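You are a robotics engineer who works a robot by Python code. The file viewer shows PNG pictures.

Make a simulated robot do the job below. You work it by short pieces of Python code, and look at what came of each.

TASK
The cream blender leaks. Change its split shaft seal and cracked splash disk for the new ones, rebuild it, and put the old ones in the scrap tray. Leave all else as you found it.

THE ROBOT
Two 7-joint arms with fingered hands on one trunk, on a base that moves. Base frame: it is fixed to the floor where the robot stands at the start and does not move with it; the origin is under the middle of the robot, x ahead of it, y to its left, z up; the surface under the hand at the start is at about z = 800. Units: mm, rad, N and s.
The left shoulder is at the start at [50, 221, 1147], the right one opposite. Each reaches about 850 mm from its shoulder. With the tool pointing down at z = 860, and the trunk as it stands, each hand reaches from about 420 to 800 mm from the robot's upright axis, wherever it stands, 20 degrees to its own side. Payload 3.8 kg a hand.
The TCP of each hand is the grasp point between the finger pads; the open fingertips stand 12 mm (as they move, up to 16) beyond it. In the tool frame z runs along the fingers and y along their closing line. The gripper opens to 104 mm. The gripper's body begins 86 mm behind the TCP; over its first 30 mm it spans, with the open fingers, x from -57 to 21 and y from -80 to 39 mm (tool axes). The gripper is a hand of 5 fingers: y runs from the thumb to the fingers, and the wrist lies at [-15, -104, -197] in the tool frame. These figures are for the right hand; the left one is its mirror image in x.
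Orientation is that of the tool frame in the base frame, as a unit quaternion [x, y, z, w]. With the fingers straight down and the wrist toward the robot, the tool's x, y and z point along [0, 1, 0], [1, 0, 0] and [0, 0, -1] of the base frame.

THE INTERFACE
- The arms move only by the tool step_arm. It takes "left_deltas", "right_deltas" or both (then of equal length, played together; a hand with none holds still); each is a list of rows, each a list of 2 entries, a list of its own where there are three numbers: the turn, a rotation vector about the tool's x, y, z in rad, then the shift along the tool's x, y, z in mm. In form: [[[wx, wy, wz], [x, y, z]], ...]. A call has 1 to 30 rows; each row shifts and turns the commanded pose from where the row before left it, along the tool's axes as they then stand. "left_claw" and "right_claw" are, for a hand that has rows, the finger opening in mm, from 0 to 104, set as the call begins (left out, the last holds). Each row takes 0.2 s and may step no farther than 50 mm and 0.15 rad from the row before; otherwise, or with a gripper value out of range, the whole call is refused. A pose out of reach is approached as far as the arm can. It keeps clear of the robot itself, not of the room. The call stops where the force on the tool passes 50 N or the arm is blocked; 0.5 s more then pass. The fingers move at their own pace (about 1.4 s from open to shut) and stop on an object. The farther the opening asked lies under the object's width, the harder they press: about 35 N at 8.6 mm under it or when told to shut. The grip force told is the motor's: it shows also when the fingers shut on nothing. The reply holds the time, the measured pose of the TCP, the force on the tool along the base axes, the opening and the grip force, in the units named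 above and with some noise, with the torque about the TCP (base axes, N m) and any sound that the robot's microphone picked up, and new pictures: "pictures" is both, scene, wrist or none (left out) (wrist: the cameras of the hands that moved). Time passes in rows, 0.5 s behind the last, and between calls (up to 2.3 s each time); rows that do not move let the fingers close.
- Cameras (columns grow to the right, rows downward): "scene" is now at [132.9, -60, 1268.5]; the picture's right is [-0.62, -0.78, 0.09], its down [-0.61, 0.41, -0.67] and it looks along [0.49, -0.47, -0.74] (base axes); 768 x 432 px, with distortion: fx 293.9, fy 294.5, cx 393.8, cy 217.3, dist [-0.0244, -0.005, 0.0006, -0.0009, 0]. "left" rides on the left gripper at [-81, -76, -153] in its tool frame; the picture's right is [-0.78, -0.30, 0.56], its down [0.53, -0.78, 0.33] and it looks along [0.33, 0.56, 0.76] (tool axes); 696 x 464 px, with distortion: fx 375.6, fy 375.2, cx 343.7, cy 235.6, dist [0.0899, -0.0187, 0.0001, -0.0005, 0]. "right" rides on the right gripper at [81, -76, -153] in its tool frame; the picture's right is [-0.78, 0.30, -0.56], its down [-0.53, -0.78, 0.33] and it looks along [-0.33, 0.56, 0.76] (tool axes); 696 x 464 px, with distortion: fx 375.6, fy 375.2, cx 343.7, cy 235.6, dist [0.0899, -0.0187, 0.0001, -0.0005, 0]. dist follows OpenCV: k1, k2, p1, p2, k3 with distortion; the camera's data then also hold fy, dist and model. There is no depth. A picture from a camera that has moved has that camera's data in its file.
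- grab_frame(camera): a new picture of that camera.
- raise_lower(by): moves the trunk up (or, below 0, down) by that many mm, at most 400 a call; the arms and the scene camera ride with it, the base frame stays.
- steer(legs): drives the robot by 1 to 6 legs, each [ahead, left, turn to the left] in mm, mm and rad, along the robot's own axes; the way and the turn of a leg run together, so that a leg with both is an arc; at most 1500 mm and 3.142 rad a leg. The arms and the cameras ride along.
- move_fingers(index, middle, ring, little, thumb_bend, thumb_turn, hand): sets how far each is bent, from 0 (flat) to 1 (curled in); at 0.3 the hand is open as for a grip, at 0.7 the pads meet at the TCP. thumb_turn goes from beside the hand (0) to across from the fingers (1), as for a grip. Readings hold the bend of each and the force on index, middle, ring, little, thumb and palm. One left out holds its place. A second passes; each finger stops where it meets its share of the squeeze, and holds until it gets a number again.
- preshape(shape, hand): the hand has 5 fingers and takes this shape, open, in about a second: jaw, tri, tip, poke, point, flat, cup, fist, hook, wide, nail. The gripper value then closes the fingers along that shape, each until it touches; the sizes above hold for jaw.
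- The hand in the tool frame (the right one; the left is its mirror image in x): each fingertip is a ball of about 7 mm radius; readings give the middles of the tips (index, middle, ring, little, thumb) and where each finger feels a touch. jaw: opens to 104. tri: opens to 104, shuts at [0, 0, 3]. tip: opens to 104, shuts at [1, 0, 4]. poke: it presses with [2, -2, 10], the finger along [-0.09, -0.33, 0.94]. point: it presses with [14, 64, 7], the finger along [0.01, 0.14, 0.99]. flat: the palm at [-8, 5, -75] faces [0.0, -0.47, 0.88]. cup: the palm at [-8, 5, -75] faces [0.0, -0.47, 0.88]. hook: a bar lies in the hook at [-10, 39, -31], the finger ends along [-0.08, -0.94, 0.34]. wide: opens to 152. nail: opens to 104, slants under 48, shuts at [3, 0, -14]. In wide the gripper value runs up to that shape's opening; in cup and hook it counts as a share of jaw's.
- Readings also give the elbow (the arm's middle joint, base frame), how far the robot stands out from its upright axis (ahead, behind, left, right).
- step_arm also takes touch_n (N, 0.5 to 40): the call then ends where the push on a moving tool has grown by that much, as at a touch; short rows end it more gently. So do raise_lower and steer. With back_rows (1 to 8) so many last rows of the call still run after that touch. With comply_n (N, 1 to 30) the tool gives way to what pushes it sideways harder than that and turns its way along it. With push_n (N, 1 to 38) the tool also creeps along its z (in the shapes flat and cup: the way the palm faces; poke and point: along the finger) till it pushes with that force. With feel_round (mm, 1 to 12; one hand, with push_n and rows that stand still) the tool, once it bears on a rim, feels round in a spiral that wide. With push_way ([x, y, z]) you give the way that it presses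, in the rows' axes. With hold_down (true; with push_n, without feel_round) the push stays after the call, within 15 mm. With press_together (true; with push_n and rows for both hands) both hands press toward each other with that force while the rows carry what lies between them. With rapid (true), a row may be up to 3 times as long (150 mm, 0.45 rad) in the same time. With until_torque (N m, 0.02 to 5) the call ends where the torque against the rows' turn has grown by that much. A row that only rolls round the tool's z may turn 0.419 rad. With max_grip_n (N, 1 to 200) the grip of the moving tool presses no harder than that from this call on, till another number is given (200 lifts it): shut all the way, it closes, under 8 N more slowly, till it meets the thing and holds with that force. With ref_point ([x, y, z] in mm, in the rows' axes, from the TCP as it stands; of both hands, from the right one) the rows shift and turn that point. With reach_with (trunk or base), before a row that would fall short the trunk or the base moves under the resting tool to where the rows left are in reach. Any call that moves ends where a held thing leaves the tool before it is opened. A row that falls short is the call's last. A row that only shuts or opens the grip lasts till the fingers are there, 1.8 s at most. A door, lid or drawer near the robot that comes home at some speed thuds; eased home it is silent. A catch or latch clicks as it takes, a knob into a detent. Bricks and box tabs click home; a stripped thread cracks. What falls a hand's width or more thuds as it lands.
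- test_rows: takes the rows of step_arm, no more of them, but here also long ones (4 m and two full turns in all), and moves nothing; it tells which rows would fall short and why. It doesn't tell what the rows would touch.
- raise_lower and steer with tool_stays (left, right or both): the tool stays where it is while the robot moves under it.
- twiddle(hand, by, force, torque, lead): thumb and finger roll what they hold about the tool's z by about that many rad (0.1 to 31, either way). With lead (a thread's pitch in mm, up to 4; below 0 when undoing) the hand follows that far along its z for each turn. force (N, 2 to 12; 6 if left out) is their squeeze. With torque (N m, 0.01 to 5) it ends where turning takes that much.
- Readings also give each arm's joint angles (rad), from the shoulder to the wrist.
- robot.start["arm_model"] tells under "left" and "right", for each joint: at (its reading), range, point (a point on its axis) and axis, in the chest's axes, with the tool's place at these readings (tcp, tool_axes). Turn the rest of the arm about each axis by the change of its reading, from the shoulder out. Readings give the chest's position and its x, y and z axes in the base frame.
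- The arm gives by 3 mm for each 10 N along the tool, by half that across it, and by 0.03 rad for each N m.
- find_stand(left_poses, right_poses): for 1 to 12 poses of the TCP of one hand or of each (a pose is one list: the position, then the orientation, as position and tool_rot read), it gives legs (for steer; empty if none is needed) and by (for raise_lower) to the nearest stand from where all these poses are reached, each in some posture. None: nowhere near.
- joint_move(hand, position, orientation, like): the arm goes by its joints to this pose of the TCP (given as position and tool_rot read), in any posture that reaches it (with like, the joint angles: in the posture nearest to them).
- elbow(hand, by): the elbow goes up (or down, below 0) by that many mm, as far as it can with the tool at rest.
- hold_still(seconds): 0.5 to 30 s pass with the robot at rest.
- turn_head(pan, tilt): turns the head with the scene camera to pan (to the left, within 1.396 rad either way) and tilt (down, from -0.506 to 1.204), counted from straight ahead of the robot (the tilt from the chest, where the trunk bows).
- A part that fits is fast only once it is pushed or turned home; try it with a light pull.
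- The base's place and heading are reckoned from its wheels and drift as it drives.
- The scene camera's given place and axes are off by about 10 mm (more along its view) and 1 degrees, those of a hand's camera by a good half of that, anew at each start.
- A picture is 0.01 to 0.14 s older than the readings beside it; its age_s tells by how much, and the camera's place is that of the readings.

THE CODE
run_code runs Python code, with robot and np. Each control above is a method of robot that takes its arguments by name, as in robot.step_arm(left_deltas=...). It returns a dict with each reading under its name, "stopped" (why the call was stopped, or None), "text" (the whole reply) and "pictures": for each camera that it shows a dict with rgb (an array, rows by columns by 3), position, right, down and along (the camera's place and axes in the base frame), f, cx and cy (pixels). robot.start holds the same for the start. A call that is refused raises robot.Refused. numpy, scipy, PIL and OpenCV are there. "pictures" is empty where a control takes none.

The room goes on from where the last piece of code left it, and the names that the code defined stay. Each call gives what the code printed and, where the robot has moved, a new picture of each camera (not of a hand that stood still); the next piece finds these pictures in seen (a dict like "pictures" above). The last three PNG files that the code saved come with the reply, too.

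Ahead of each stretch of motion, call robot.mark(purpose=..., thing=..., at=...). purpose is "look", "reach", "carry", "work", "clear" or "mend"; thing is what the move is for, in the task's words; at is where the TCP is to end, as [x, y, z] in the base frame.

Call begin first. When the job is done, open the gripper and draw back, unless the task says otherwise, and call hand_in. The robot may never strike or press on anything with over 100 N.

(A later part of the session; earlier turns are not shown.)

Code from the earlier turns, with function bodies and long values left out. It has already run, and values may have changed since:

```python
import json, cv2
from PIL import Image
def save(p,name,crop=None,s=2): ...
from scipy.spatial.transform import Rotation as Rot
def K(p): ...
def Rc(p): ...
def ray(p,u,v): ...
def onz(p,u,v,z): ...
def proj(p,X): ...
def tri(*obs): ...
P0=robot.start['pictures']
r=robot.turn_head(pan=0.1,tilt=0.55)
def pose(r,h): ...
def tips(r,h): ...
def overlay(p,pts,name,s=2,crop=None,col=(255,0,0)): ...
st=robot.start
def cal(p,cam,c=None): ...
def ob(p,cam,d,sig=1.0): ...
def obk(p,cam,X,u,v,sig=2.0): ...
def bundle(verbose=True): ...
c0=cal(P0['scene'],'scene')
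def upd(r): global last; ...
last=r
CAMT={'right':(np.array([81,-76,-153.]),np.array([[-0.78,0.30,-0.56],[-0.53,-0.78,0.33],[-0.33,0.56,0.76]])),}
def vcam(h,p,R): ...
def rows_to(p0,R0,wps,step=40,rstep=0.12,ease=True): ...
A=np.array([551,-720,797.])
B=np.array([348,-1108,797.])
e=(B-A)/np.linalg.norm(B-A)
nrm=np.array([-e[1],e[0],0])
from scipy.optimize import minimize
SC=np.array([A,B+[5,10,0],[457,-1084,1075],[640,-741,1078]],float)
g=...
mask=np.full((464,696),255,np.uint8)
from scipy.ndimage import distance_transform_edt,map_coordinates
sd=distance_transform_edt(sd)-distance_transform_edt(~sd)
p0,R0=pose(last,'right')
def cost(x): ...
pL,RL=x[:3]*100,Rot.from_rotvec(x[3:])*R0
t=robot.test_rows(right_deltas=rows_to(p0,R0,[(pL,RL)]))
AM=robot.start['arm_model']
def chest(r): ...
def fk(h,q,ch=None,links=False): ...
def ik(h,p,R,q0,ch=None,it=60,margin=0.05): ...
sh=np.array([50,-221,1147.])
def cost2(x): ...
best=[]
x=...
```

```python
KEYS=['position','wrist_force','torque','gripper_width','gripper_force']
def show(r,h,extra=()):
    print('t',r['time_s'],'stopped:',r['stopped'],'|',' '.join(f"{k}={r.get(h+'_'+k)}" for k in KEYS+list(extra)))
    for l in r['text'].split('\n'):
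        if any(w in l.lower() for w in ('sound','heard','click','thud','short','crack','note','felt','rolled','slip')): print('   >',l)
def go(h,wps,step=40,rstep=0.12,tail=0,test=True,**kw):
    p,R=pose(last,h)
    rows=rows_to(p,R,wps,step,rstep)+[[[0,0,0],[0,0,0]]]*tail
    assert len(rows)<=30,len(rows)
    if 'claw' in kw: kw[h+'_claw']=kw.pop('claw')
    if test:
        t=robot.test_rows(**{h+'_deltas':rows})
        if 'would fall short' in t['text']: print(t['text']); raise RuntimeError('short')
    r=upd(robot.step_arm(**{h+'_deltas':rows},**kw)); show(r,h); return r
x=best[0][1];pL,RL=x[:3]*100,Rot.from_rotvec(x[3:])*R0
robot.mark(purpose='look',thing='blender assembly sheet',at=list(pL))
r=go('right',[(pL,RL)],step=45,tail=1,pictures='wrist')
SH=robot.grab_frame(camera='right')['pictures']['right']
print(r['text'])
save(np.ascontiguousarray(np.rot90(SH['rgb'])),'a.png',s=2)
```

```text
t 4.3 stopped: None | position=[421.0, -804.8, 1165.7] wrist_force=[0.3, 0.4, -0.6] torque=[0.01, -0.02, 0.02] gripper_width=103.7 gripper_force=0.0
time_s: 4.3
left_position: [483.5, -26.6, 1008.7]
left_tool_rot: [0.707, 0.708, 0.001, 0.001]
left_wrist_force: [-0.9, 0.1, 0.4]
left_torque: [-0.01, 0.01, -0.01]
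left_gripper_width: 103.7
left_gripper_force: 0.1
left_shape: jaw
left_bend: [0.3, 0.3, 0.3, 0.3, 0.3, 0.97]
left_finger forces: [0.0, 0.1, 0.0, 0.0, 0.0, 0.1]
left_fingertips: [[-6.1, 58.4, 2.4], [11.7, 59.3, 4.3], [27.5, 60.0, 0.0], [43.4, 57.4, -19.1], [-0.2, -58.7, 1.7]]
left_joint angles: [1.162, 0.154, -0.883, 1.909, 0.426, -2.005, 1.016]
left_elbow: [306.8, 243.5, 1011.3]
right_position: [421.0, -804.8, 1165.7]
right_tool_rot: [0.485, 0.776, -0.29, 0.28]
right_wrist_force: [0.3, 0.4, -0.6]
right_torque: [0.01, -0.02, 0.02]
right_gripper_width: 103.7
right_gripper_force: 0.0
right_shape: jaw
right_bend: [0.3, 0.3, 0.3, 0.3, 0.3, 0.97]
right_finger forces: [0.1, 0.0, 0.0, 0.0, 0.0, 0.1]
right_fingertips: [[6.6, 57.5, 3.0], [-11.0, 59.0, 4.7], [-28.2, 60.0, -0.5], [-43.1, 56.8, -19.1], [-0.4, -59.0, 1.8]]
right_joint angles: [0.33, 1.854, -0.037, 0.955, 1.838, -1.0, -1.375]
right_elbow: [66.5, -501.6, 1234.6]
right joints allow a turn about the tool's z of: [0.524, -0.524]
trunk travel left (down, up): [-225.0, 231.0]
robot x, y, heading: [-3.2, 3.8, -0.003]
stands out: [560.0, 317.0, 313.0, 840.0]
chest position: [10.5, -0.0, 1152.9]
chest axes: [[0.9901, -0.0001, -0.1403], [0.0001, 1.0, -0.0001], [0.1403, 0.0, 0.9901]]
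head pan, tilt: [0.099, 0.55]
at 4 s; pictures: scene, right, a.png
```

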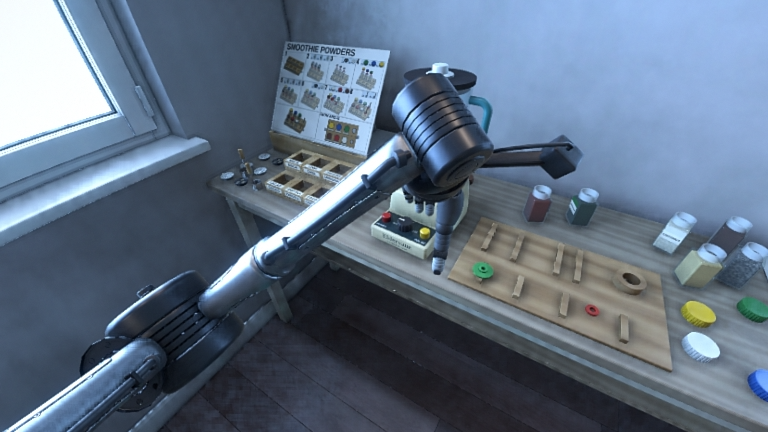

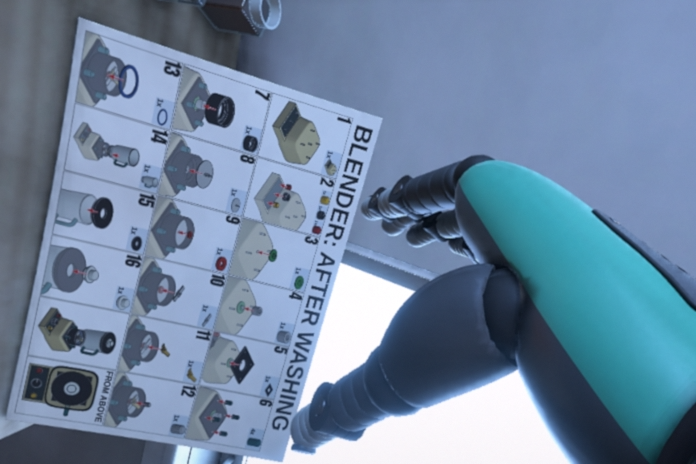

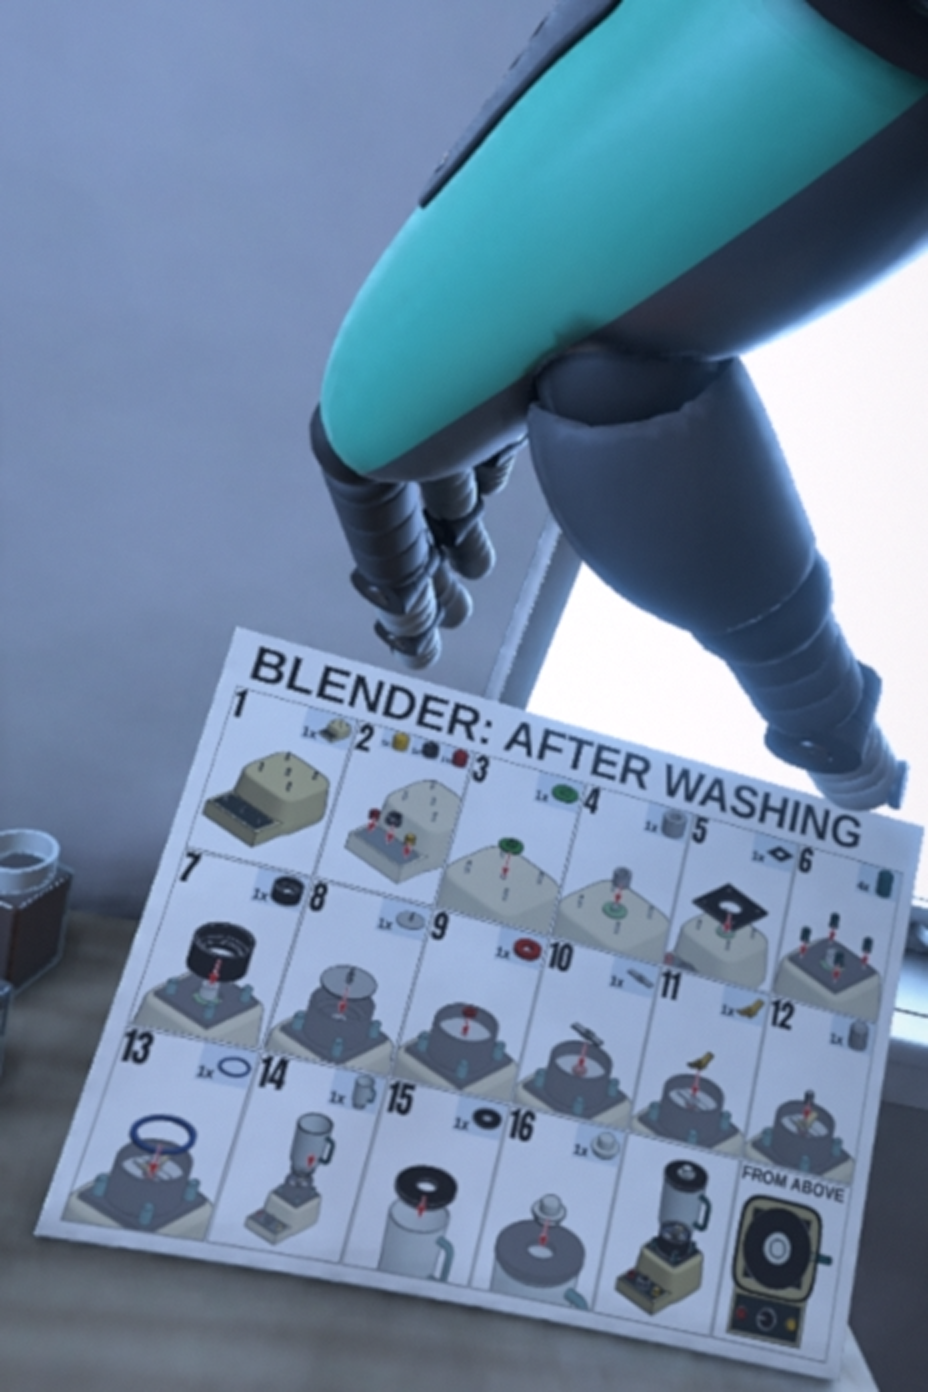

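```python
def grab(cam,n=4):
    ps=[robot.grab_frame(camera=cam)['pictures'][cam] for _ in range(n)]
    q=dict(ps[-1]); q['rgb']=np.mean([p['rgb'] for p in ps],0).round().astype(np.uint8)
    for k in ('position','right','down','along'): q[k]=np.mean([p[k] for p in ps],0)
    return q
SH=grab('right',8)
cs=np.array([(381.5,118),(282,461),(7,416),(78,17.5)],float)
n=cv2.undistortPoints(cs[:,None],K(SH),SH['dist'])[:,0]
W,H=2400,1800
Hm=cv2.getPerspectiveTransform(np.float32([(0,0),(W,0),(W,H),(0,H)]),np.float32(n))
uu,vv=np.meshgrid(np.arange(W),np.arange(H));q=np.stack([uu,vv,np.ones_like(uu)],-1)@Hm.T;xn,yn=q[...,0]/q[...,2],q[...,1]/q[...,2]
r2=xn**2+yn**2;k=SH['dist'];fct=1+k[0]*r2+k[1]*r2**2
im=cv2.remap(SH['rgb'],np.float32(xn*fct*SH['f']+SH['cx']),np.float32(yn*fct*SH['fy']+SH['cy']),cv2.INTER_LANCZOS4).astype(float)
im=im+1.2*(im-cv2.GaussianBlur(im,(0,0),6))
im=np.clip(im/np.percentile(im.reshape(-1,3),75,axis=0)*240,0,255).astype(np.uint8)
Image.fromarray(im[150:1250,:1250]).save('a.png');Image.fromarray(im[150:1250,1150:]).save('b.png');Image.fromarray(cv2.resize(im[1180:],None,fx=.75,fy=.75)).save('c.png')
```

```text
at 4 s; pictures: a.png, b.png, c.png
```

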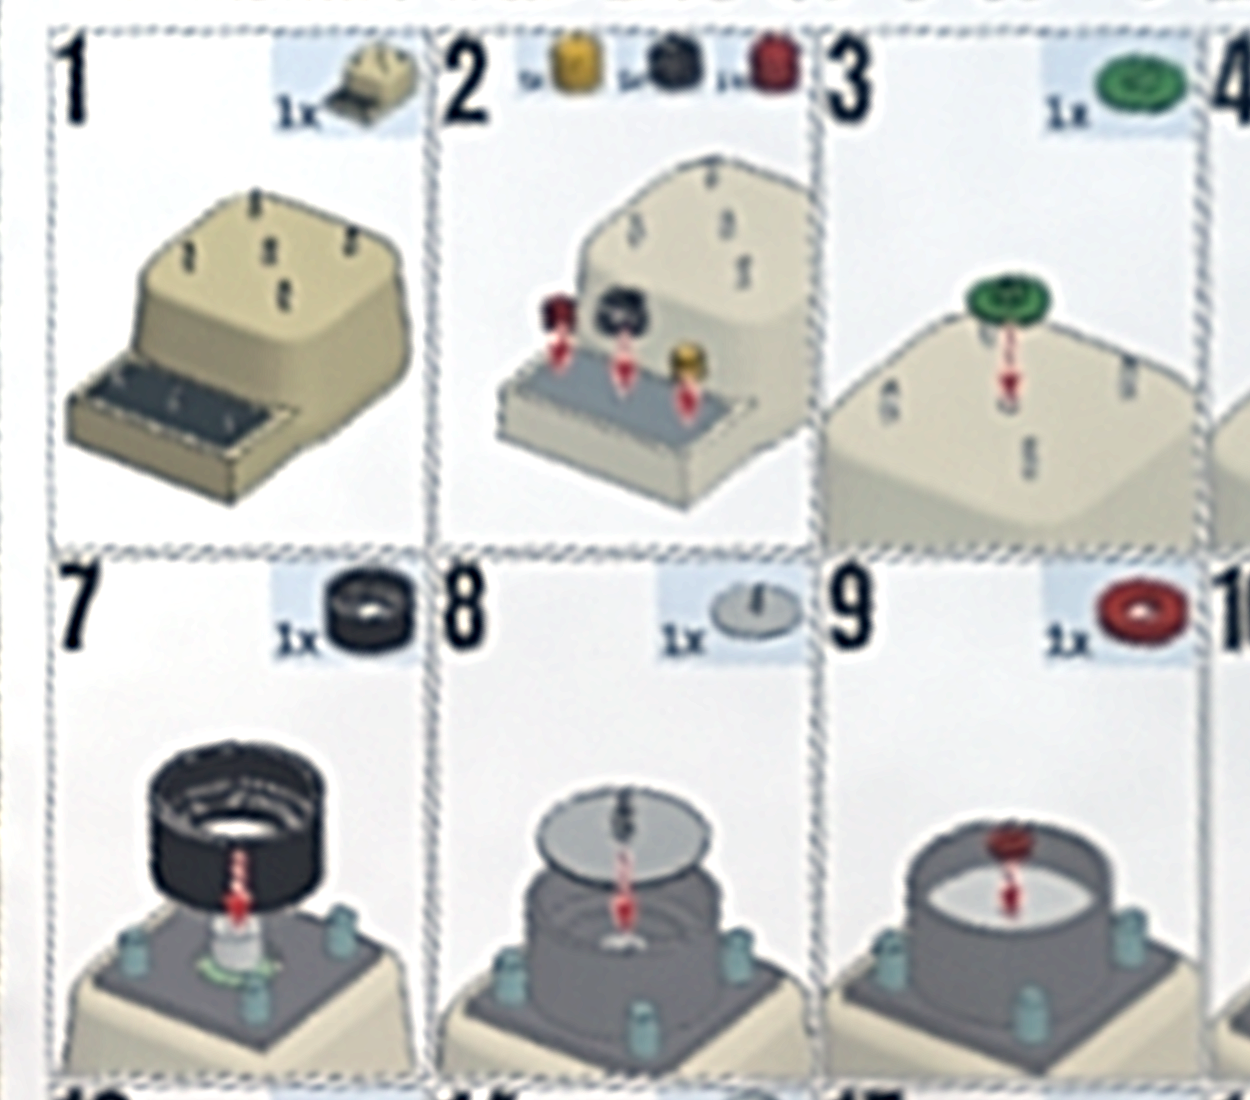

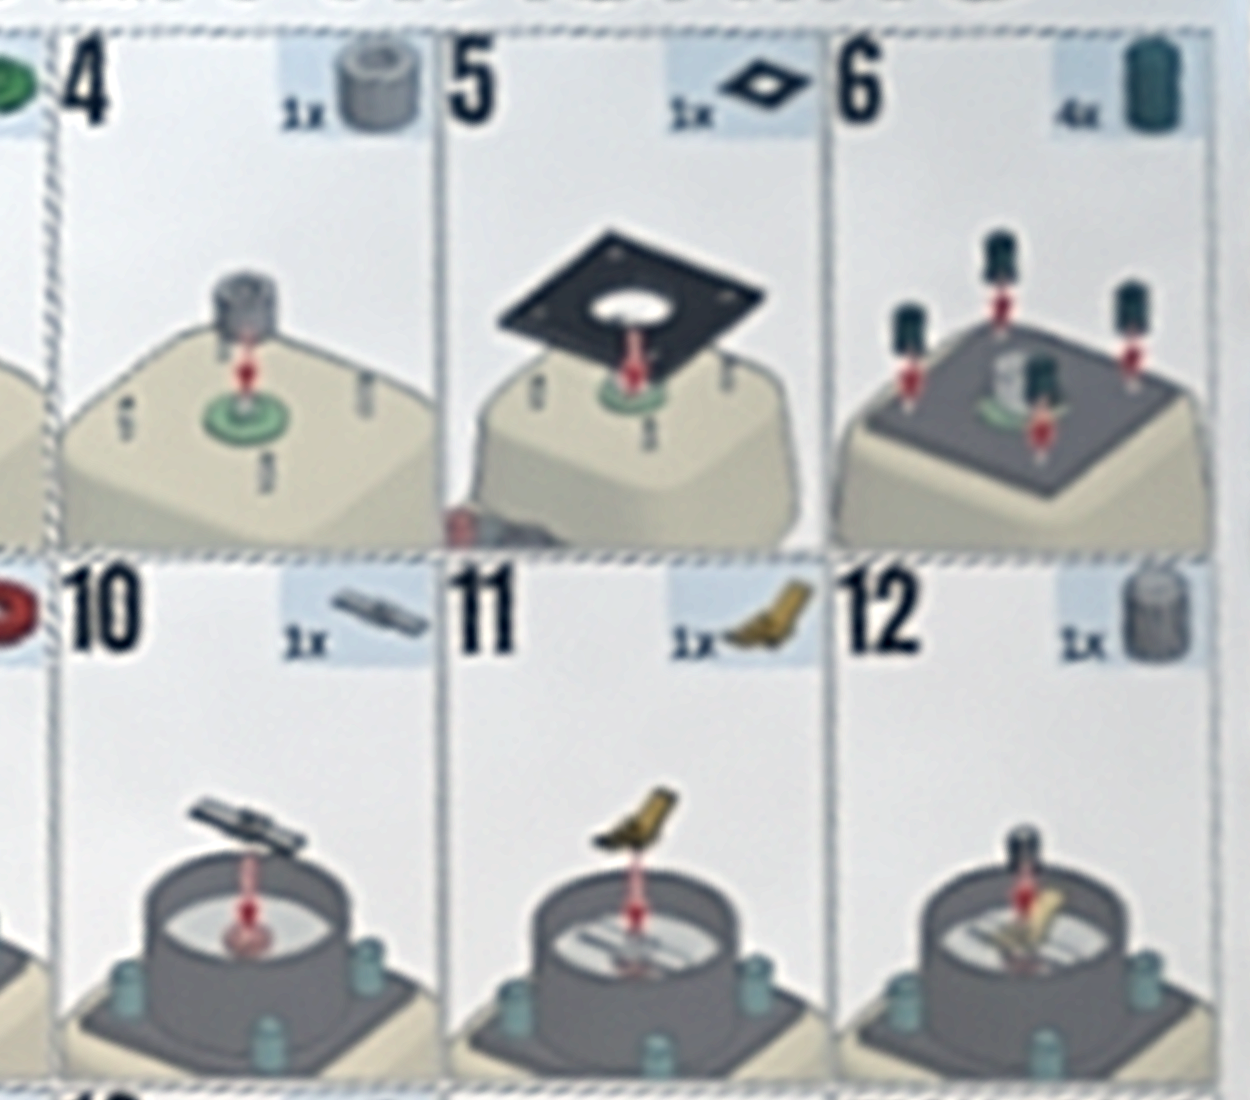

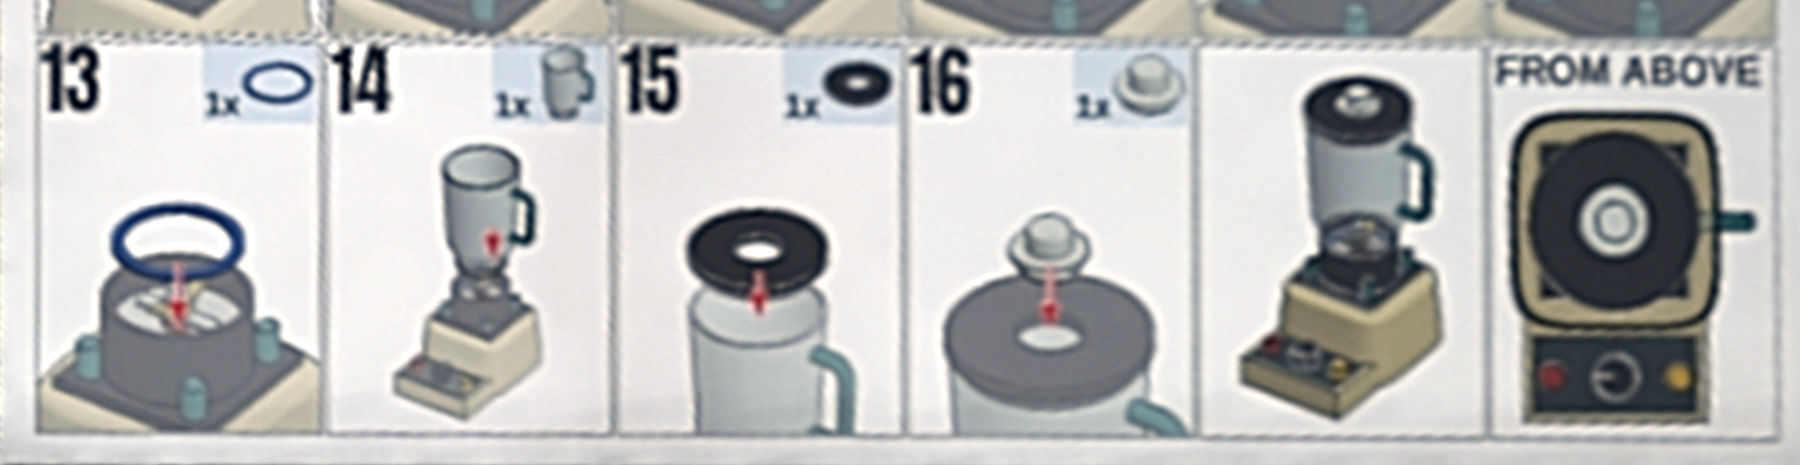

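```python
ang=np.arctan2(-0.416,0.909)
U=np.array([np.cos(ang),np.sin(ang),0]);V=np.array([-np.sin(ang),np.cos(ang),0]);Z=np.array([0,0,1.])
def T2B(u,v,z): return u*U+v*V+z*Z
def B2T(X): X=np.array(X); return np.stack([X@U,X@V,X@Z],-1)
def ortho(p,z,ur,vr,res=1.0,grid=100):
    us=np.arange(ur[1],ur[0],-res);vs=np.arange(vr[1],vr[0],-res)
    vv,uu=np.meshgrid(vs,us);X=uu[...,None]*U+vv[...,None]*V+z*Z
    c=(X-p['position'])@Rc(p).T;xn,yn=c[...,0]/c[...,2],c[...,1]/c[...,2];r2=xn**2+yn**2;k=p['dist'];fct=1+k[0]*r2+k[1]*r2**2
    mx=(xn*fct+2*k[2]*xn*yn+k[3]*(r2+2*xn**2))*p['f']+p['cx'];my=(yn*fct+k[2]*(r2+2*yn**2)+2*k[3]*xn*yn)*p['fy']+p['cy']
    bad=(c[...,2]<1)|(r2>3.2);mx[bad]=-9
    im=cv2.remap(p['rgb'],np.float32(mx),np.float32(my),cv2.INTER_CUBIC)
    if grid:
        g2=im.copy()
        for u in np.arange(np.ceil(ur[0]/grid)*grid,ur[1],grid):
            y=int(round((ur[1]-u)/res));cv2.line(g2,(0,y),(im.shape[1],y),(255,255,0),1);cv2.putText(im,f'{u:.0f}',(2,y-2),0,.45,(255,255,0),1)
        for v in np.arange(np.ceil(vr[0]/grid)*grid,vr[1],grid):
            x=int(round((vr[1]-v)/res));cv2.line(g2,(x,0),(x,im.shape[0]),(255,255,0),1);cv2.putText(im,f'{v:.0f}',(x+2,12),0,.45,(255,255,0),1)
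        im=cv2.addWeighted(im,.7,g2,.3,0)
    return im
S2=grab('scene',4)
a=ortho(cal(S2,'scene'),797,(450,1150),(-700,1100));b=ortho(cal(P0['scene'],'scene'),797,(450,1150),(-700,1100))
Image.fromarray(np.vstack([a,b])).save('a.png')
cs0,cl0,cs2=cal(P0['scene'],'scene'),cal(P0['left'],'left'),cal(S2,'scene')
for n,o in dict(postFR=[(cs0,163,150.5),(cl0,320,91)],postBR=[(cs0,177,126),(cl0,329.5,21)],padFR=[(cs0,177.3,167.5),(cl0,349,117.5)],padBR=[(cs0,193.3,131),(cl0,357,21)]).items():
    X,e=tri(*o);print(n,X,B2T(X),e)
```

```text
postFR [732.2 -41.9 935.7] [683.23 266.6  935.7 ] [0.5, 0.5]
postBR [834.2 -81.7 922.4] [792.54 272.85 922.4 ] [0.6, 0.6]
padFR [704.8 -50.3 910.7] [661.81 247.56 910.7 ] [0.4, 0.4]
padBR [ 810.  -105.4  915.3] [780.4  241.23 915.3 ] [0.3, 0.3]
at 4 s; pictures: a.png
```

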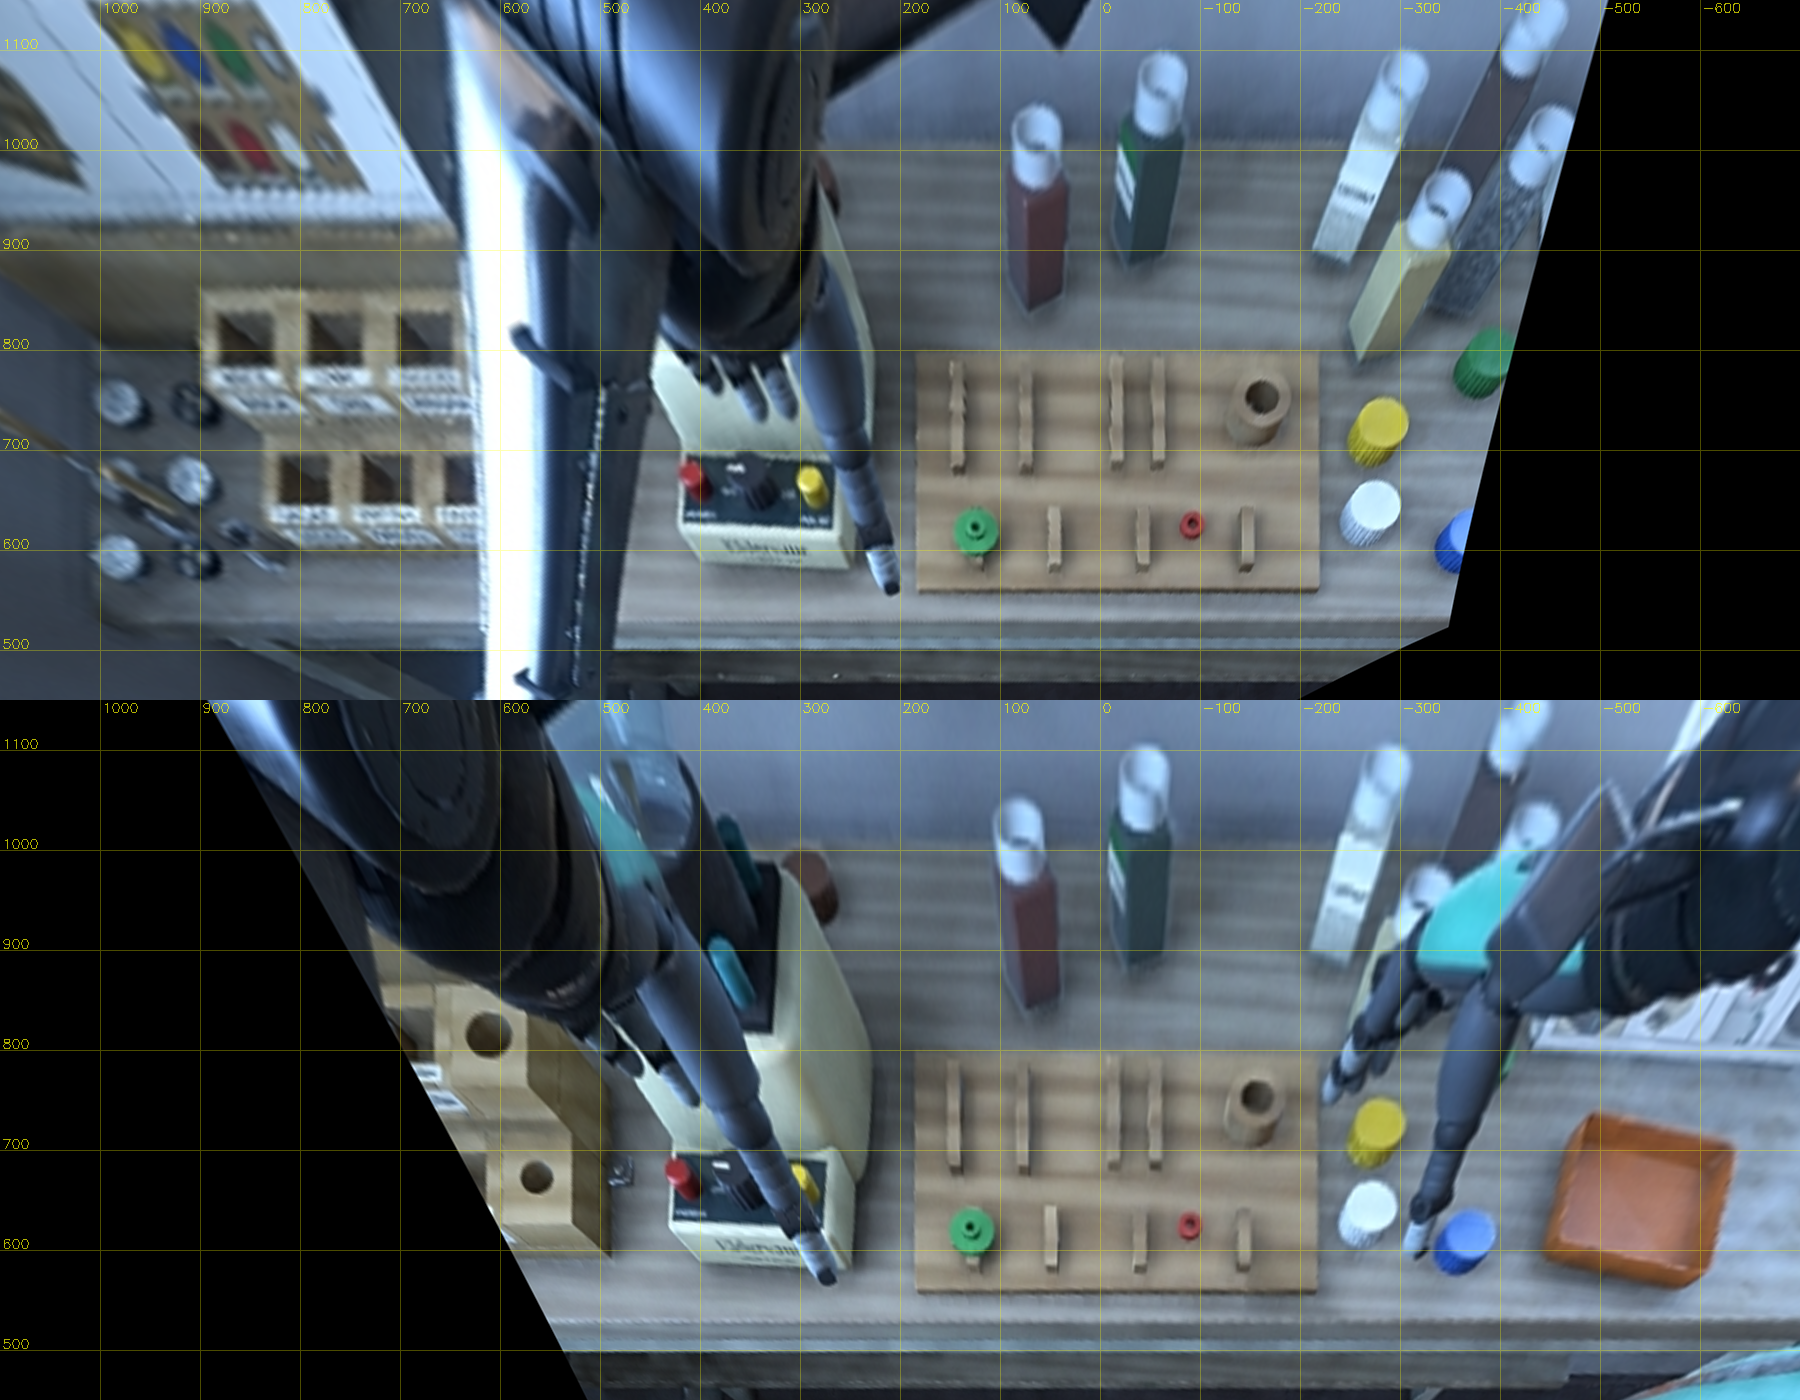

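```python
RT=Rot.from_euler('z',ang)
def Rdown(yaw=0):   # yaw in table frame, degrees
    return RT*Rot.from_euler('z',yaw,degrees=True)*Rot.from_matrix(np.array([[0,1,0],[1,0,0],[0,0,-1.]]).T)
def RsideL(phi):
    return RT*Rot.from_euler('z',phi,degrees=True)*Rot.from_matrix(np.array([[0,0,-1],[0,1,0],[1,0,0.]]).T)
stand=T2B(130,150,0)
bx,by,bh=last['robot x, y, heading'];b0=np.array([bx,by,0.])
dR=Rot.from_euler('z',ang-bh)
def back(p,R): return dR.inv().apply(p-stand)+b0, dR.inv()*R   # pose now that becomes (p,R) after the drive
def track(h,q,p0,R0,wps,ch=None,n=12):
    out=[]
    for p,R in wps:
        rv=(R0.inv()*R).as_rotvec();w=0
        for i in range(1,n+1):
            q,e1,e2=ik(h,p0+(p-p0)*i/n,R0*Rot.from_rotvec(rv*i/n),q,ch);w=max(w,e1+e2*300)
        p0,R0=p,R;out.append((q.round(2),round(w,1),fk(h,q,ch,True)[2][3].round()))
    return out
Lpre=(T2B(722,305,1040)-RsideL(-35).apply([0,0,190]),RsideL(-35))
Rrdy=(T2B(590,60,1000),Rdown(35))
for o in track('left',last['left_joint angles'],*pose(last,'left'),[back(*Lpre),back(T2B(722,305,1040),RsideL(-35)),back(T2B(722,305,1120),RsideL(-35)),back(T2B(560,620,1120),RsideL(-5))]): print(o)
for o in track('right',last['right_joint angles'],*pose(last,'right'),[back(*Rrdy),back(T2B(722,305,950),Rdown(30)),back(T2B(722,305,950),Rdown(-10)),back(T2B(722,305,950),Rdown(80)),back(T2B(610,-140,815),Rdown(0)),back(T2B(640,-535,830),Rdown(-40))]): print(o)
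print(back(*Lpre)[0],back(*Rrdy)[0])
def both_rows(wl,wr,step=40,rstep=0.12):
    a=rows_to(*pose(last,'left'),wl,step,rstep);b=rows_to(*pose(last,'right'),wr,step,rstep)
    n=max(len(a),len(b))
    def fit(h,w):
        s=1.0
        while True:
            r=rows_to(*pose(last,h),w,step*s*.97,rstep*s*.97)
            if len(r)>n: break
            s*=.97
        r=rows_to(*pose(last,h),w,step*s,rstep*s)
        return r+[[[0,0,0],[0,0,0]]]*(n-len(r))
    return fit('left',wl),fit('right',wr)
a,b=both_rows([back(*Lpre)],[back(*Rrdy)],step=45)
print(len(a));print(robot.test_rows(left_deltas=a,right_deltas=b)['text'])
```

```text
(array([ 2.35,  2.25, -2.52,  2.43, -0.38, -0.27,  2.95]), np.float64(89.8), array([ -72.,  460., 1028.]))
(array([ 2.54,  1.52, -2.52,  2.41,  0.13, -0.76,  2.95]), np.float64(181.6), array([  89.,  512., 1155.]))
(array([ 0.92,  0.99, -0.86,  2.25, -0.2 , -1.12,  2.86]), np.float64(178.4), array([ 189.,  452., 1033.]))
(array([-0.93,  0.9 ,  1.04,  2.45, -0.17, -0.81,  2.95]), np.float64(37.6), array([ -85.,  466., 1057.]))
(array([-0.42,  2.44,  0.64,  2.19,  1.67, -0.53,  0.72]), np.float64(0.2), array([ 195., -396., 1333.]))
(array([-0.9 ,  2.47,  1.06,  2.02,  1.21, -0.6 ,  1.09]), np.float64(248.2), array([ 267., -384., 1259.]))
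(array([-0.9 ,  2.47,  1.06,  1.9 ,  1.42, -0.6 ,  1.37]), np.float64(349.9), array([ 267., -384., 1259.]))
(array([-0.9 ,  2.47,  1.02,  1.9 ,  2.19, -0.41, -0.51]), np.float64(330.5), array([ 267., -384., 1258.]))
(array([-1.06,  1.85,  0.73,  2.11,  0.71, -0.76,  1.25]), np.float64(214.5), array([ 152., -496., 1164.]))
(array([-1.08,  1.81,  0.7 ,  1.11,  1.5 , -0.56,  0.65]), np.float64(0.2), array([ 140., -500., 1156.]))
[ 433.95  266.47 1040.  ] [ 456.53  -87.58 1000.  ]
17
left hand would fall short: row 8, 9, 10, 11, 12, 13, 14, 15, 16, 17 (row 8: joint 4 at its end (1 is at the shoulder); short by 18.0 mm and 0.105 rad; the last pose is in reach with the trunk moved by 50.0 mm; with reach_with the robot looks for a place from which the rows are in reach)
left fingertips at the last pose, as now bent (base frame): [[470.0, 311.0, 1046.0], [471.0, 311.0, 1029.0], [469.0, 314.0, 1012.0], [451.0, 323.0, 997.0], [402.0, 216.0, 1040.0]]
right fingertips at the last pose, as now bent (base frame): [[502.0, -50.0, 995.0], [512.0, -63.0, 994.0], [522.0, -77.0, 998.0], [529.0, -91.0, 1017.0], [409.0, -121.0, 995.0]]
at 4 s; pictures: scene
```

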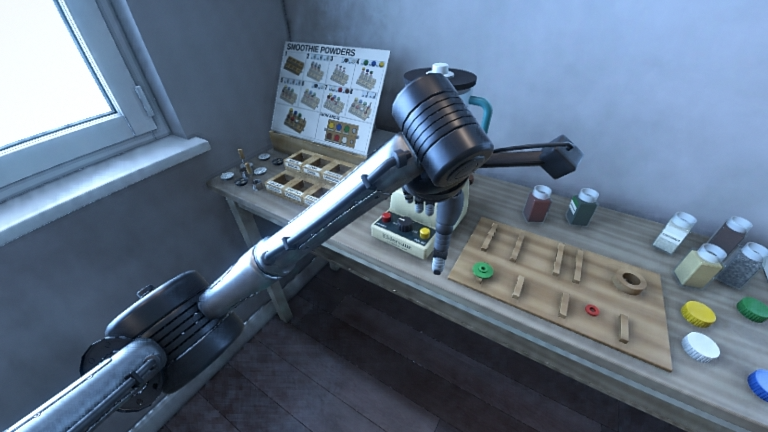

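```python
def allik(h,p,R,ch=None,n=40,seed=0):
    rs=np.random.RandomState(seed);rg=np.array(AM[h]['range']);S=[]
    for i in range(n):
        q,e1,e2=ik(h,p,R,rg[:,0]+rs.rand(7)*(rg[:,1]-rg[:,0]),ch,it=50)
        if e1<1 and e2<.01: S.append((min((q-rg[:,0]).min(),(rg[:,1]-q).min()),q,fk(h,q,ch,True)[2][3]))
    S.sort(key=lambda s:-s[0]);return S
def chat(u,v,dz=0,hd=0):
    cp,cR=chest(last);Rh=Rot.from_euler('z',ang+np.radians(hd)-last['robot x, y, heading'][2])
    b=np.r_[last['robot x, y, heading'][:2],0]
    return Rh.apply(cp-b)+T2B(u,v,dz),Rh.as_matrix()@cR
ch=chat(110,150)
for nm,h,p,R in [('bl30','right',T2B(722,305,950),Rdown(30)),('bl0','right',T2B(722,305,950),Rdown(0)),('bl75','right',T2B(722,305,950),Rdown(75)),('board','right',T2B(610,-100,815),Rdown(0)),('tray','right',T2B(640,-535,830),Rdown(-30)),('jar','left',T2B(722,305,1040),RsideL(-35)),('jar','left',T2B(722,305,1040),RsideL(-60)),('jar','left',T2B(722,305,1040),RsideL(-10))]:
    S=allik(h,p,R,ch);print(nm,len(S))
    for m,q,e in S[:5]: print('   ',round(m,2),q,B2T(e).round())
```

```text
bl30 4
    0.33 [ 1.51 -0.07 -1.24  1.02 -2.25  1.19 -2.6 ] [ 449.  -25. 1099.]
    0.32 [ 1.5  -0.08 -1.22  1.02 -2.27  1.2  -2.61] [ 448.  -23. 1096.]
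    0.3 [ 1.98 -0.1  -2.02  1.02 -1.49  0.78 -2.45] [ 444.  -18. 1212.]
    0.07 [ 1.17 -0.33 -0.59  1.02  0.24 -1.39  0.21] [ 408.   37. 1029.]
bl0 4
    0.21 [ 1.67 -0.19 -1.5   0.92  0.9  -1.33  1.17] [ 444.   10. 1138.]
    0.21 [ 1.62 -0.19 -1.42  0.92 -2.33  1.36 -2.  ] [ 443.   11. 1126.]
    0.18 [ 1.51 -0.22 -1.23  0.92 -2.52  1.43 -2.08] [ 439.   17. 1102.]
    0.1 [ 1.35 -0.3  -0.95  0.92  0.3  -1.49  0.93] [ 424.   35. 1069.]
bl75 3
    0.24 [ 1.79 -0.17 -1.81  0.58 -0.91  0.98  2.42] [ 446.    3. 1163.]
    0.13 [ 1.96 -0.27 -2.41  0.58 -0.15  0.89  2.23] [ 436.   22. 1195.]
    0.05 [ 1.4  -0.35 -0.44  0.58  0.76 -1.35 -0.75] [ 428.   38. 1090.]
board 9
    0.45 [ 1.01  1.21 -1.21  2.07  0.67 -1.03  1.04] [ 270. -337. 1072.]
    0.42 [ 1.55  1.22 -1.81  2.06 -2.44  0.92 -1.94] [ 289. -339. 1120.]
    0.38 [ 0.91  1.19 -1.09  2.07 -2.49  1.05 -2.14] [ 266. -336. 1062.]
    0.33 [ 0.58  1.08 -0.71  2.07 -2.53  1.14 -2.28] [ 250. -323. 1017.]
    0.25 [ 0.37  0.9  -0.43  2.07 -2.61  1.25 -2.45] [ 234. -296.  968.]
tray 18
    0.91 [ 0.66  1.12 -0.3   0.95  1.04 -0.91  0.11] [ 256. -334. 1046.]
    0.91 [ 0.73  1.19 -0.49  0.95  1.15 -0.85  0.15] [ 254. -340. 1062.]
    0.86 [ 1.5   1.32 -1.71  0.95  1.59 -0.63  0.22] [ 263. -350. 1122.]
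    0.85 [ 1.5   1.32 -1.72  0.95  1.6  -0.62  0.22] [ 263. -350. 1123.]
    0.8 [ 1.06  0.4   1.08  0.95 -0.27 -1.18 -0.63] [ 379. -211. 1002.]
jar 4
    0.15 [ 0.95  0.98 -1.11  2.1   2.71  1.05 -0.03] [ 304.  596. 1030.]
    0.13 [ 0.31  0.39 -0.31  2.1   2.73  0.75 -0.83] [237. 470. 883.]
    0.11 [ 1.51  1.03 -1.73  2.1  -0.37 -1.15 -2.89] [ 332.  603. 1107.]
    0.06 [ 0.22 -0.34  0.05  2.1  -0.01 -0.59  1.24] [214. 271. 875.]
jar 9
    0.55 [ 0.32  0.15  0.07  1.97 -2.3   0.7  -2.12] [243. 415. 869.]
    0.55 [ 0.4   0.75 -0.31  1.97  0.49 -0.33  1.89] [245. 560. 942.]
    0.55 [ 0.33  0.49 -0.12  1.97  0.76 -0.48  1.4 ] [239. 501. 898.]
    0.5 [ 0.32  0.45 -0.09  1.97 -2.36  0.51 -1.8 ] [239. 491. 893.]
    0.48 [ 0.53  0.95 -0.53  1.97  0.05 -0.28  2.52] [255. 596. 988.]
jar 3
    0.47 [ 0.37  0.06 -0.44  1.98  2.1   1.09 -0.67] [254. 374. 869.]
    0.14 [ 0.25 -0.26 -0.25  1.98 -1.18 -0.81  2.3 ] [222. 284. 872.]
    0.08 [ 0.23 -0.33 -0.22  1.98  1.94  0.75 -0.87] [217. 268. 877.]
at 4 s; pictures: none, as the robot has not moved
```

```python
ch=chat(135,260)
def Rtilt(yaw,t): return Rdown(yaw)*Rot.from_euler('x',-t,degrees=True)
print(B2T(Rtilt(0,20).apply([0,0,1])))
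for nm,h,p,R in [('bl30','right',T2B(722,305,950),Rdown(30)),('bl0','right',T2B(722,305,950),Rdown(0)),('bl75','right',T2B(722,305,950),Rdown(75)),('bl-45','right',T2B(722,305,950),Rdown(-45)),('board','right',T2B(610,-100,815),Rdown(0)),('board','right',T2B(735,-40,830),Rdown(0)),('board','right',T2B(610,130,820),Rdown(30)),('tray','right',T2B(640,-515,830),Rtilt(-40,20)),('jar','left',T2B(722,305,1040),RsideL(-60)),('jar','left',T2B(722,305,1040),RsideL(-75))]:
    S=allik(h,p,R,ch,n=60);print(nm,len(S))
    for m,q,e in [s for s in S if s[1][5]<0][:4]: print('   ',round(m,2),q,B2T(e).round())
```

```text
[ 0.34 -0.   -0.94]
bl30 8
    0.69 [ 1.35  0.3  -1.11  1.5   0.86 -1.32  0.53] [ 462.  -24. 1059.]
    0.48 [ 1.07  0.08 -0.71  1.5   0.52 -1.52  0.29] [437.  33. 991.]
    0.4 [ 2.16  0.24 -2.16  1.5   1.59 -0.65  0.81] [ 456.  -10. 1260.]
    0.17 [ 0.89 -0.23 -0.36  1.5   0.12 -1.62 -0.02] [400. 114. 959.]
bl0 7
    0.41 [ 2.18  0.11 -2.16  1.48  1.43 -0.96  1.47] [ 457.   28. 1266.]
    0.25 [ 0.97 -0.15 -0.61  1.48 -0.02 -1.72  0.63] [416.  96. 973.]
    0.1 [ 0.88 -0.31 -0.45  1.48 -0.23 -1.7   0.47] [393. 136. 962.]
bl75 4
    0.5 [ 1.21  0.09 -0.69  1.19  1.09 -1.48 -0.58] [ 456.   27. 1027.]
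    0.45 [ 1.17  0.05 -0.6   1.19  1.   -1.53 -0.61] [ 452.   40. 1019.]
bl-45 2
    0.19 [ 1.67 -0.05 -1.51  1.11  0.89 -1.82  1.85] [ 478.   80. 1138.]
board 12
    0.47 [ 0.17  0.19  0.37  2.04  0.36 -1.5  -0.23] [224. -31. 864.]
    0.47 [-0.03  1.    0.05  2.04  0.75 -1.09  0.42] [ 192. -212.  989.]
    0.35 [ 1.93  1.5  -2.21  2.04  0.85 -0.7   0.9 ] [ 236. -254. 1140.]
    0.32 [-0.51  2.25 -0.09  2.04  0.41 -0.32  1.87] [ 322. -193. 1275.]
board 14
    0.87 [ 1.1   1.04 -1.12  1.64  0.87 -0.97  0.69] [ 337. -202. 1060.]
    0.87 [ 0.8   0.9  -0.7   1.64  0.75 -1.11  0.53] [ 327. -182. 1007.]
    0.86 [ 0.74  0.85 -0.59  1.64  0.71 -1.15  0.48] [ 325. -172.  991.]
    0.58 [ 1.77  1.04 -1.99  1.64  1.04 -0.72  0.92] [ 361. -202. 1146.]
board 7
    0.42 [ 0.24  0.18 -0.17  2.09  0.37 -1.51 -0.2 ] [246. -10. 863.]
    0.17 [-0.98  2.35  0.64  2.09  0.74 -0.5   1.29] [ 396. -159. 1221.]
    0.13 [-1.02  2.32  0.69  2.09  0.76 -0.53  1.24] [ 393. -165. 1211.]
tray 27
    0.92 [ 1.22  1.41 -1.58  0.95  0.98 -0.21  0.92] [ 256. -248. 1112.]
    0.92 [ 0.92  1.4  -1.18  0.95  0.99 -0.25  0.81] [ 251. -248. 1102.]
    0.92 [ 0.36  1.25 -0.28  0.95  0.92 -0.4   0.49] [ 239. -239. 1057.]
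    0.92 [ 0.34  1.    0.2   0.95  0.74 -0.57  0.16] [ 248. -213. 1003.]
jar 9
    0.45 [ 0.48  0.58 -0.55  2.06 -0.05 -0.53  2.28] [296. 625. 918.]
    0.4 [ 1.82  0.9  -2.07  2.06 -0.52 -0.85 -2.6 ] [ 390.  690. 1156.]
    0.18 [ 1.51  0.96 -1.72  2.06 -0.5  -0.76 -2.82] [ 373.  700. 1105.]
    0.12 [ 1.41  0.97 -1.61  2.06 -0.48 -0.74 -2.88] [ 368.  701. 1090.]
jar 15
    0.58 [ 1.65  1.   -1.86  1.93 -0.93 -0.42 -2.33] [ 368.  708. 1128.]
    0.58 [ 1.58  1.01 -1.78  1.93 -0.9  -0.4  -2.38] [ 365.  709. 1117.]
    0.58 [ 0.56  0.68 -0.53  1.93  0.8  -0.32  1.6 ] [308. 649. 942.]
    0.37 [ 0.85  0.91 -0.92  1.93  0.01 -0.19  2.63] [ 330.  693. 1008.]
at 4 s; pictures: none, as the robot has not moved
```

```python
stand=T2B(135,260,0)
bx,by,bh=last['robot x, y, heading'];b0=np.array([bx,by,0.]);dR=Rot.from_euler('z',ang-bh)
Lpre=(T2B(722,305,1045)-RsideL(-68).apply([0,0,185]),RsideL(-68))
Rrdy=(T2B(600,90,1010),Rdown(35))
pr,Rr=back(*Rrdy);pl,Rl=back(*Lpre)
qr=ik('right',pr,Rr,[1.1,.8,-1.1,1.9,.9,-1.1,.5]);ql=ik('left',pl,Rl,[.56,.68,-.53,1.93,.8,-.32,1.6])
print(pr,qr,fk('right',qr[0],links=True)[2][3]);print(pl,ql,fk('left',ql[0],links=True)[2][3])
for h,q in (('right',qr[0]),('left',ql[0])):
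    q0=np.array(last[h+'_joint angles'])
    print(h,[B2T(fk(h,q0+(q-q0)*s)[0]).round().tolist() for s in np.linspace(0,1,7)])
print(robot.test_rows(left_deltas=rows_to(*pose(last,'left'),[(pl,Rl)]))['text'])
print(track('left',last['left_joint angles'],*pose(last,'left'),[(pl,Rl)]))
```

```text
[ 461.29 -167.59 1010.  ] (array([ 1.25,  1.15, -0.87,  2.18,  1.35, -1.29,  0.35]), np.float64(0.10239017928153807), np.float64(0.00014287886317880215)) [ 183.08 -478.47 1102.38]
[ 515.15  218.77 1045.  ] (array([-0.24,  1.3 ,  0.12,  2.15,  1.03,  0.08,  1.75]), np.float64(0.05107253439555834), np.float64(0.0001402155560803794)) [  49.43  503.61 1067.58]
right [[717.0, -557.0, 1167.0], [715.0, -476.0, 1087.0], [705.0, -372.0, 1030.0], [679.0, -257.0, 998.0], [634.0, -142.0, 989.0], [570.0, -40.0, 996.0], [489.0, 40.0, 1010.0]]
left [[451.0, 176.0, 1009.0], [473.0, 219.0, 961.0], [475.0, 277.0, 932.0], [458.0, 342.0, 926.0], [429.0, 396.0, 946.0], [400.0, 422.0, 990.0], [377.0, 413.0, 1045.0]]
every row is in reach
left fingertips at the last pose, as now bent (base frame): [[570.0, 236.0, 1051.0], [571.0, 236.0, 1034.0], [571.0, 240.0, 1017.0], [561.0, 256.0, 1002.0], [461.0, 194.0, 1045.0]]
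[(array([ 0.08,  0.3 ,  0.34,  2.15,  1.32, -0.86,  0.82]), np.float64(0.1), array([ 61., 316., 870.]))]
at 4 s; pictures: scene
```

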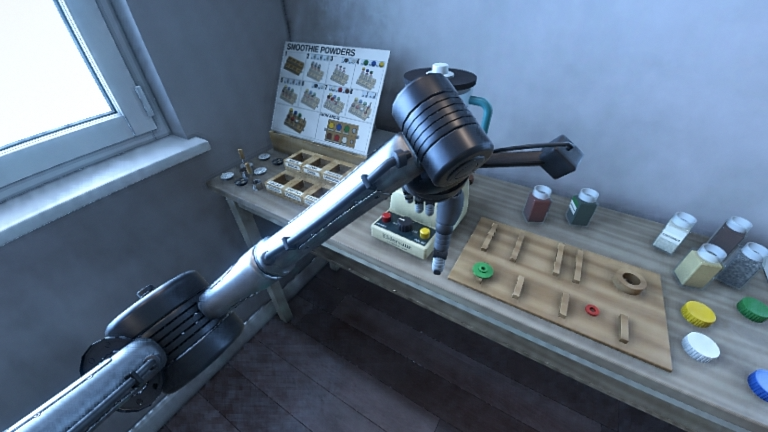

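```python
robot.mark(purpose='reach',thing='blender jar',at=list(Lpre[0]))
r=upd(robot.joint_move(hand='right',position=list(pr),orientation=list(Rr.as_quat()),like=list(qr[0])));show(r,'right',['joint angles','elbow'])
r=go('left',[(pl,Rl)],step=45);show(r,'left',['joint angles','elbow'])
print(r['stands out'],r['robot x, y, heading'])
S3=grab('scene',3);R3=grab('right',3);L3=grab('left',3);st3=last
```

```text
t 6.9 stopped: None | position=[461.5, -167.1, 1009.4] wrist_force=[0.4, -0.1, 1.4] torque=[-0.01, -0.01, 0.0] gripper_width=103.7 gripper_force=0.1 joint angles=[1.232, 1.14, -0.85, 2.183, 1.344, -1.306, 0.354] elbow=[186.1, -476.2, 1100.1]
t 10.1 stopped: None | position=[515.1, 217.2, 1044.6] wrist_force=[0.3, 0.0, -0.3] torque=[-0.03, -0.04, -0.02] gripper_width=103.7 gripper_force=0.0
t 10.1 stopped: None | position=[515.1, 217.2, 1044.6] wrist_force=[0.3, 0.0, -0.3] torque=[-0.03, -0.04, -0.02] gripper_width=103.7 gripper_force=0.0 joint angles=[0.059, 0.358, 0.321, 2.155, 1.347, -0.815, 0.852] elbow=[53.7, 331.4, 873.0]
[582.0, 317.0, 426.0, 553.0] [-3.2, 3.8, -0.003]
at 10 s; pictures: scene, right, left
```

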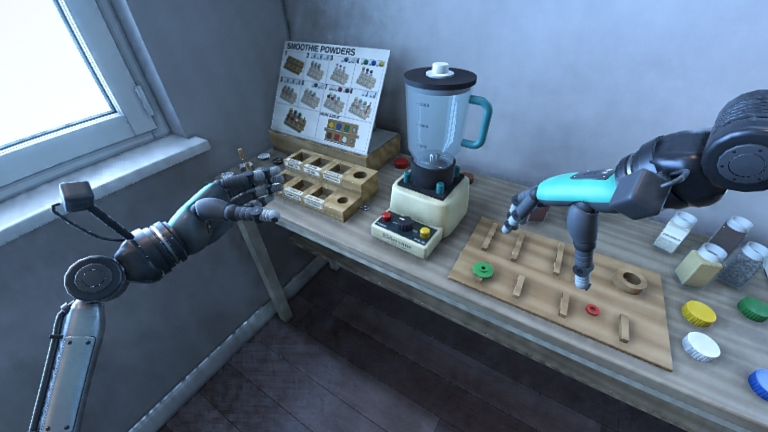

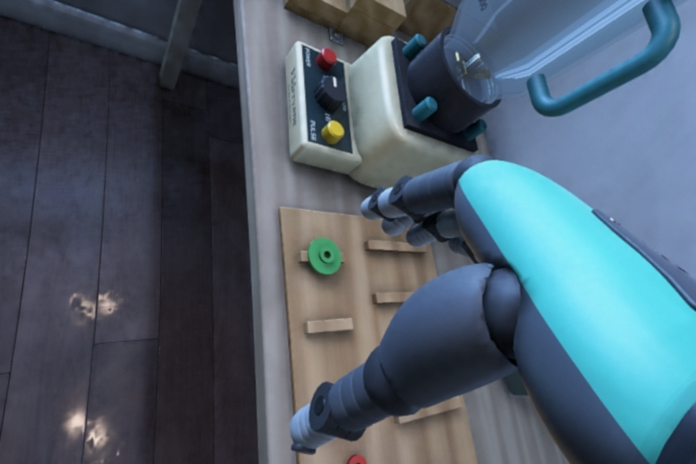

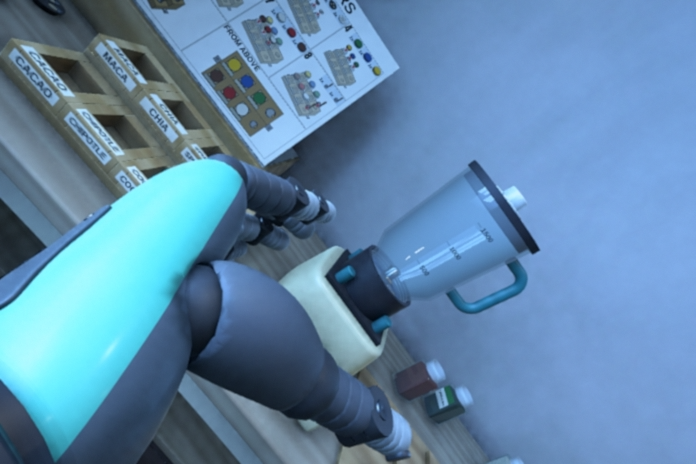

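```python
def zoom(p,crop,s,name=None,pts=None,gamma=1.0,grid=10):
    im=p['rgb'][crop[1]:crop[3],crop[0]:crop[2]]
    if gamma!=1: im=(255*(im/255.)**gamma).astype(np.uint8)
    im=cv2.resize(im,None,fx=s,fy=s,interpolation=cv2.INTER_CUBIC).copy()
    if grid:
        for x in range(int(np.ceil(crop[0]/grid))*grid,crop[2],grid):
            X=int((x-crop[0]+.5)*s);cv2.line(im,(X,0),(X,7),(255,255,0),1)
            if x%(grid*2)==0: cv2.putText(im,str(x),(X-12,20),0,.4,(255,255,0),1)
        for y in range(int(np.ceil(crop[1]/grid))*grid,crop[3],grid):
            Y=int((y-crop[1]+.5)*s);cv2.line(im,(0,Y),(7,Y),(255,255,0),1)
            if y%(grid*2)==0: cv2.putText(im,str(y),(9,Y+4),0,.4,(255,255,0),1)
    if pts is not None:
        for uv in np.atleast_2d(proj(p,pts)):
            if np.all(np.abs(uv)<5000): cv2.circle(im,(int(round((uv[0]-crop[0]+.5)*s-.5)),int(round((uv[1]-crop[1]+.5)*s-.5))),1,(255,0,0),-1)
    if name: Image.fromarray(im).save(name)
    return im
zoom(S3,(360,50,560,300),5,'a.png',gamma=.8);zoom(R3,(270,0,570,290),4,'b.png',gamma=.8);zoom(L3,(270,140,560,390),4,'c.png',gamma=.8);
```

```text
at 10 s; pictures: a.png, b.png, c.png
```

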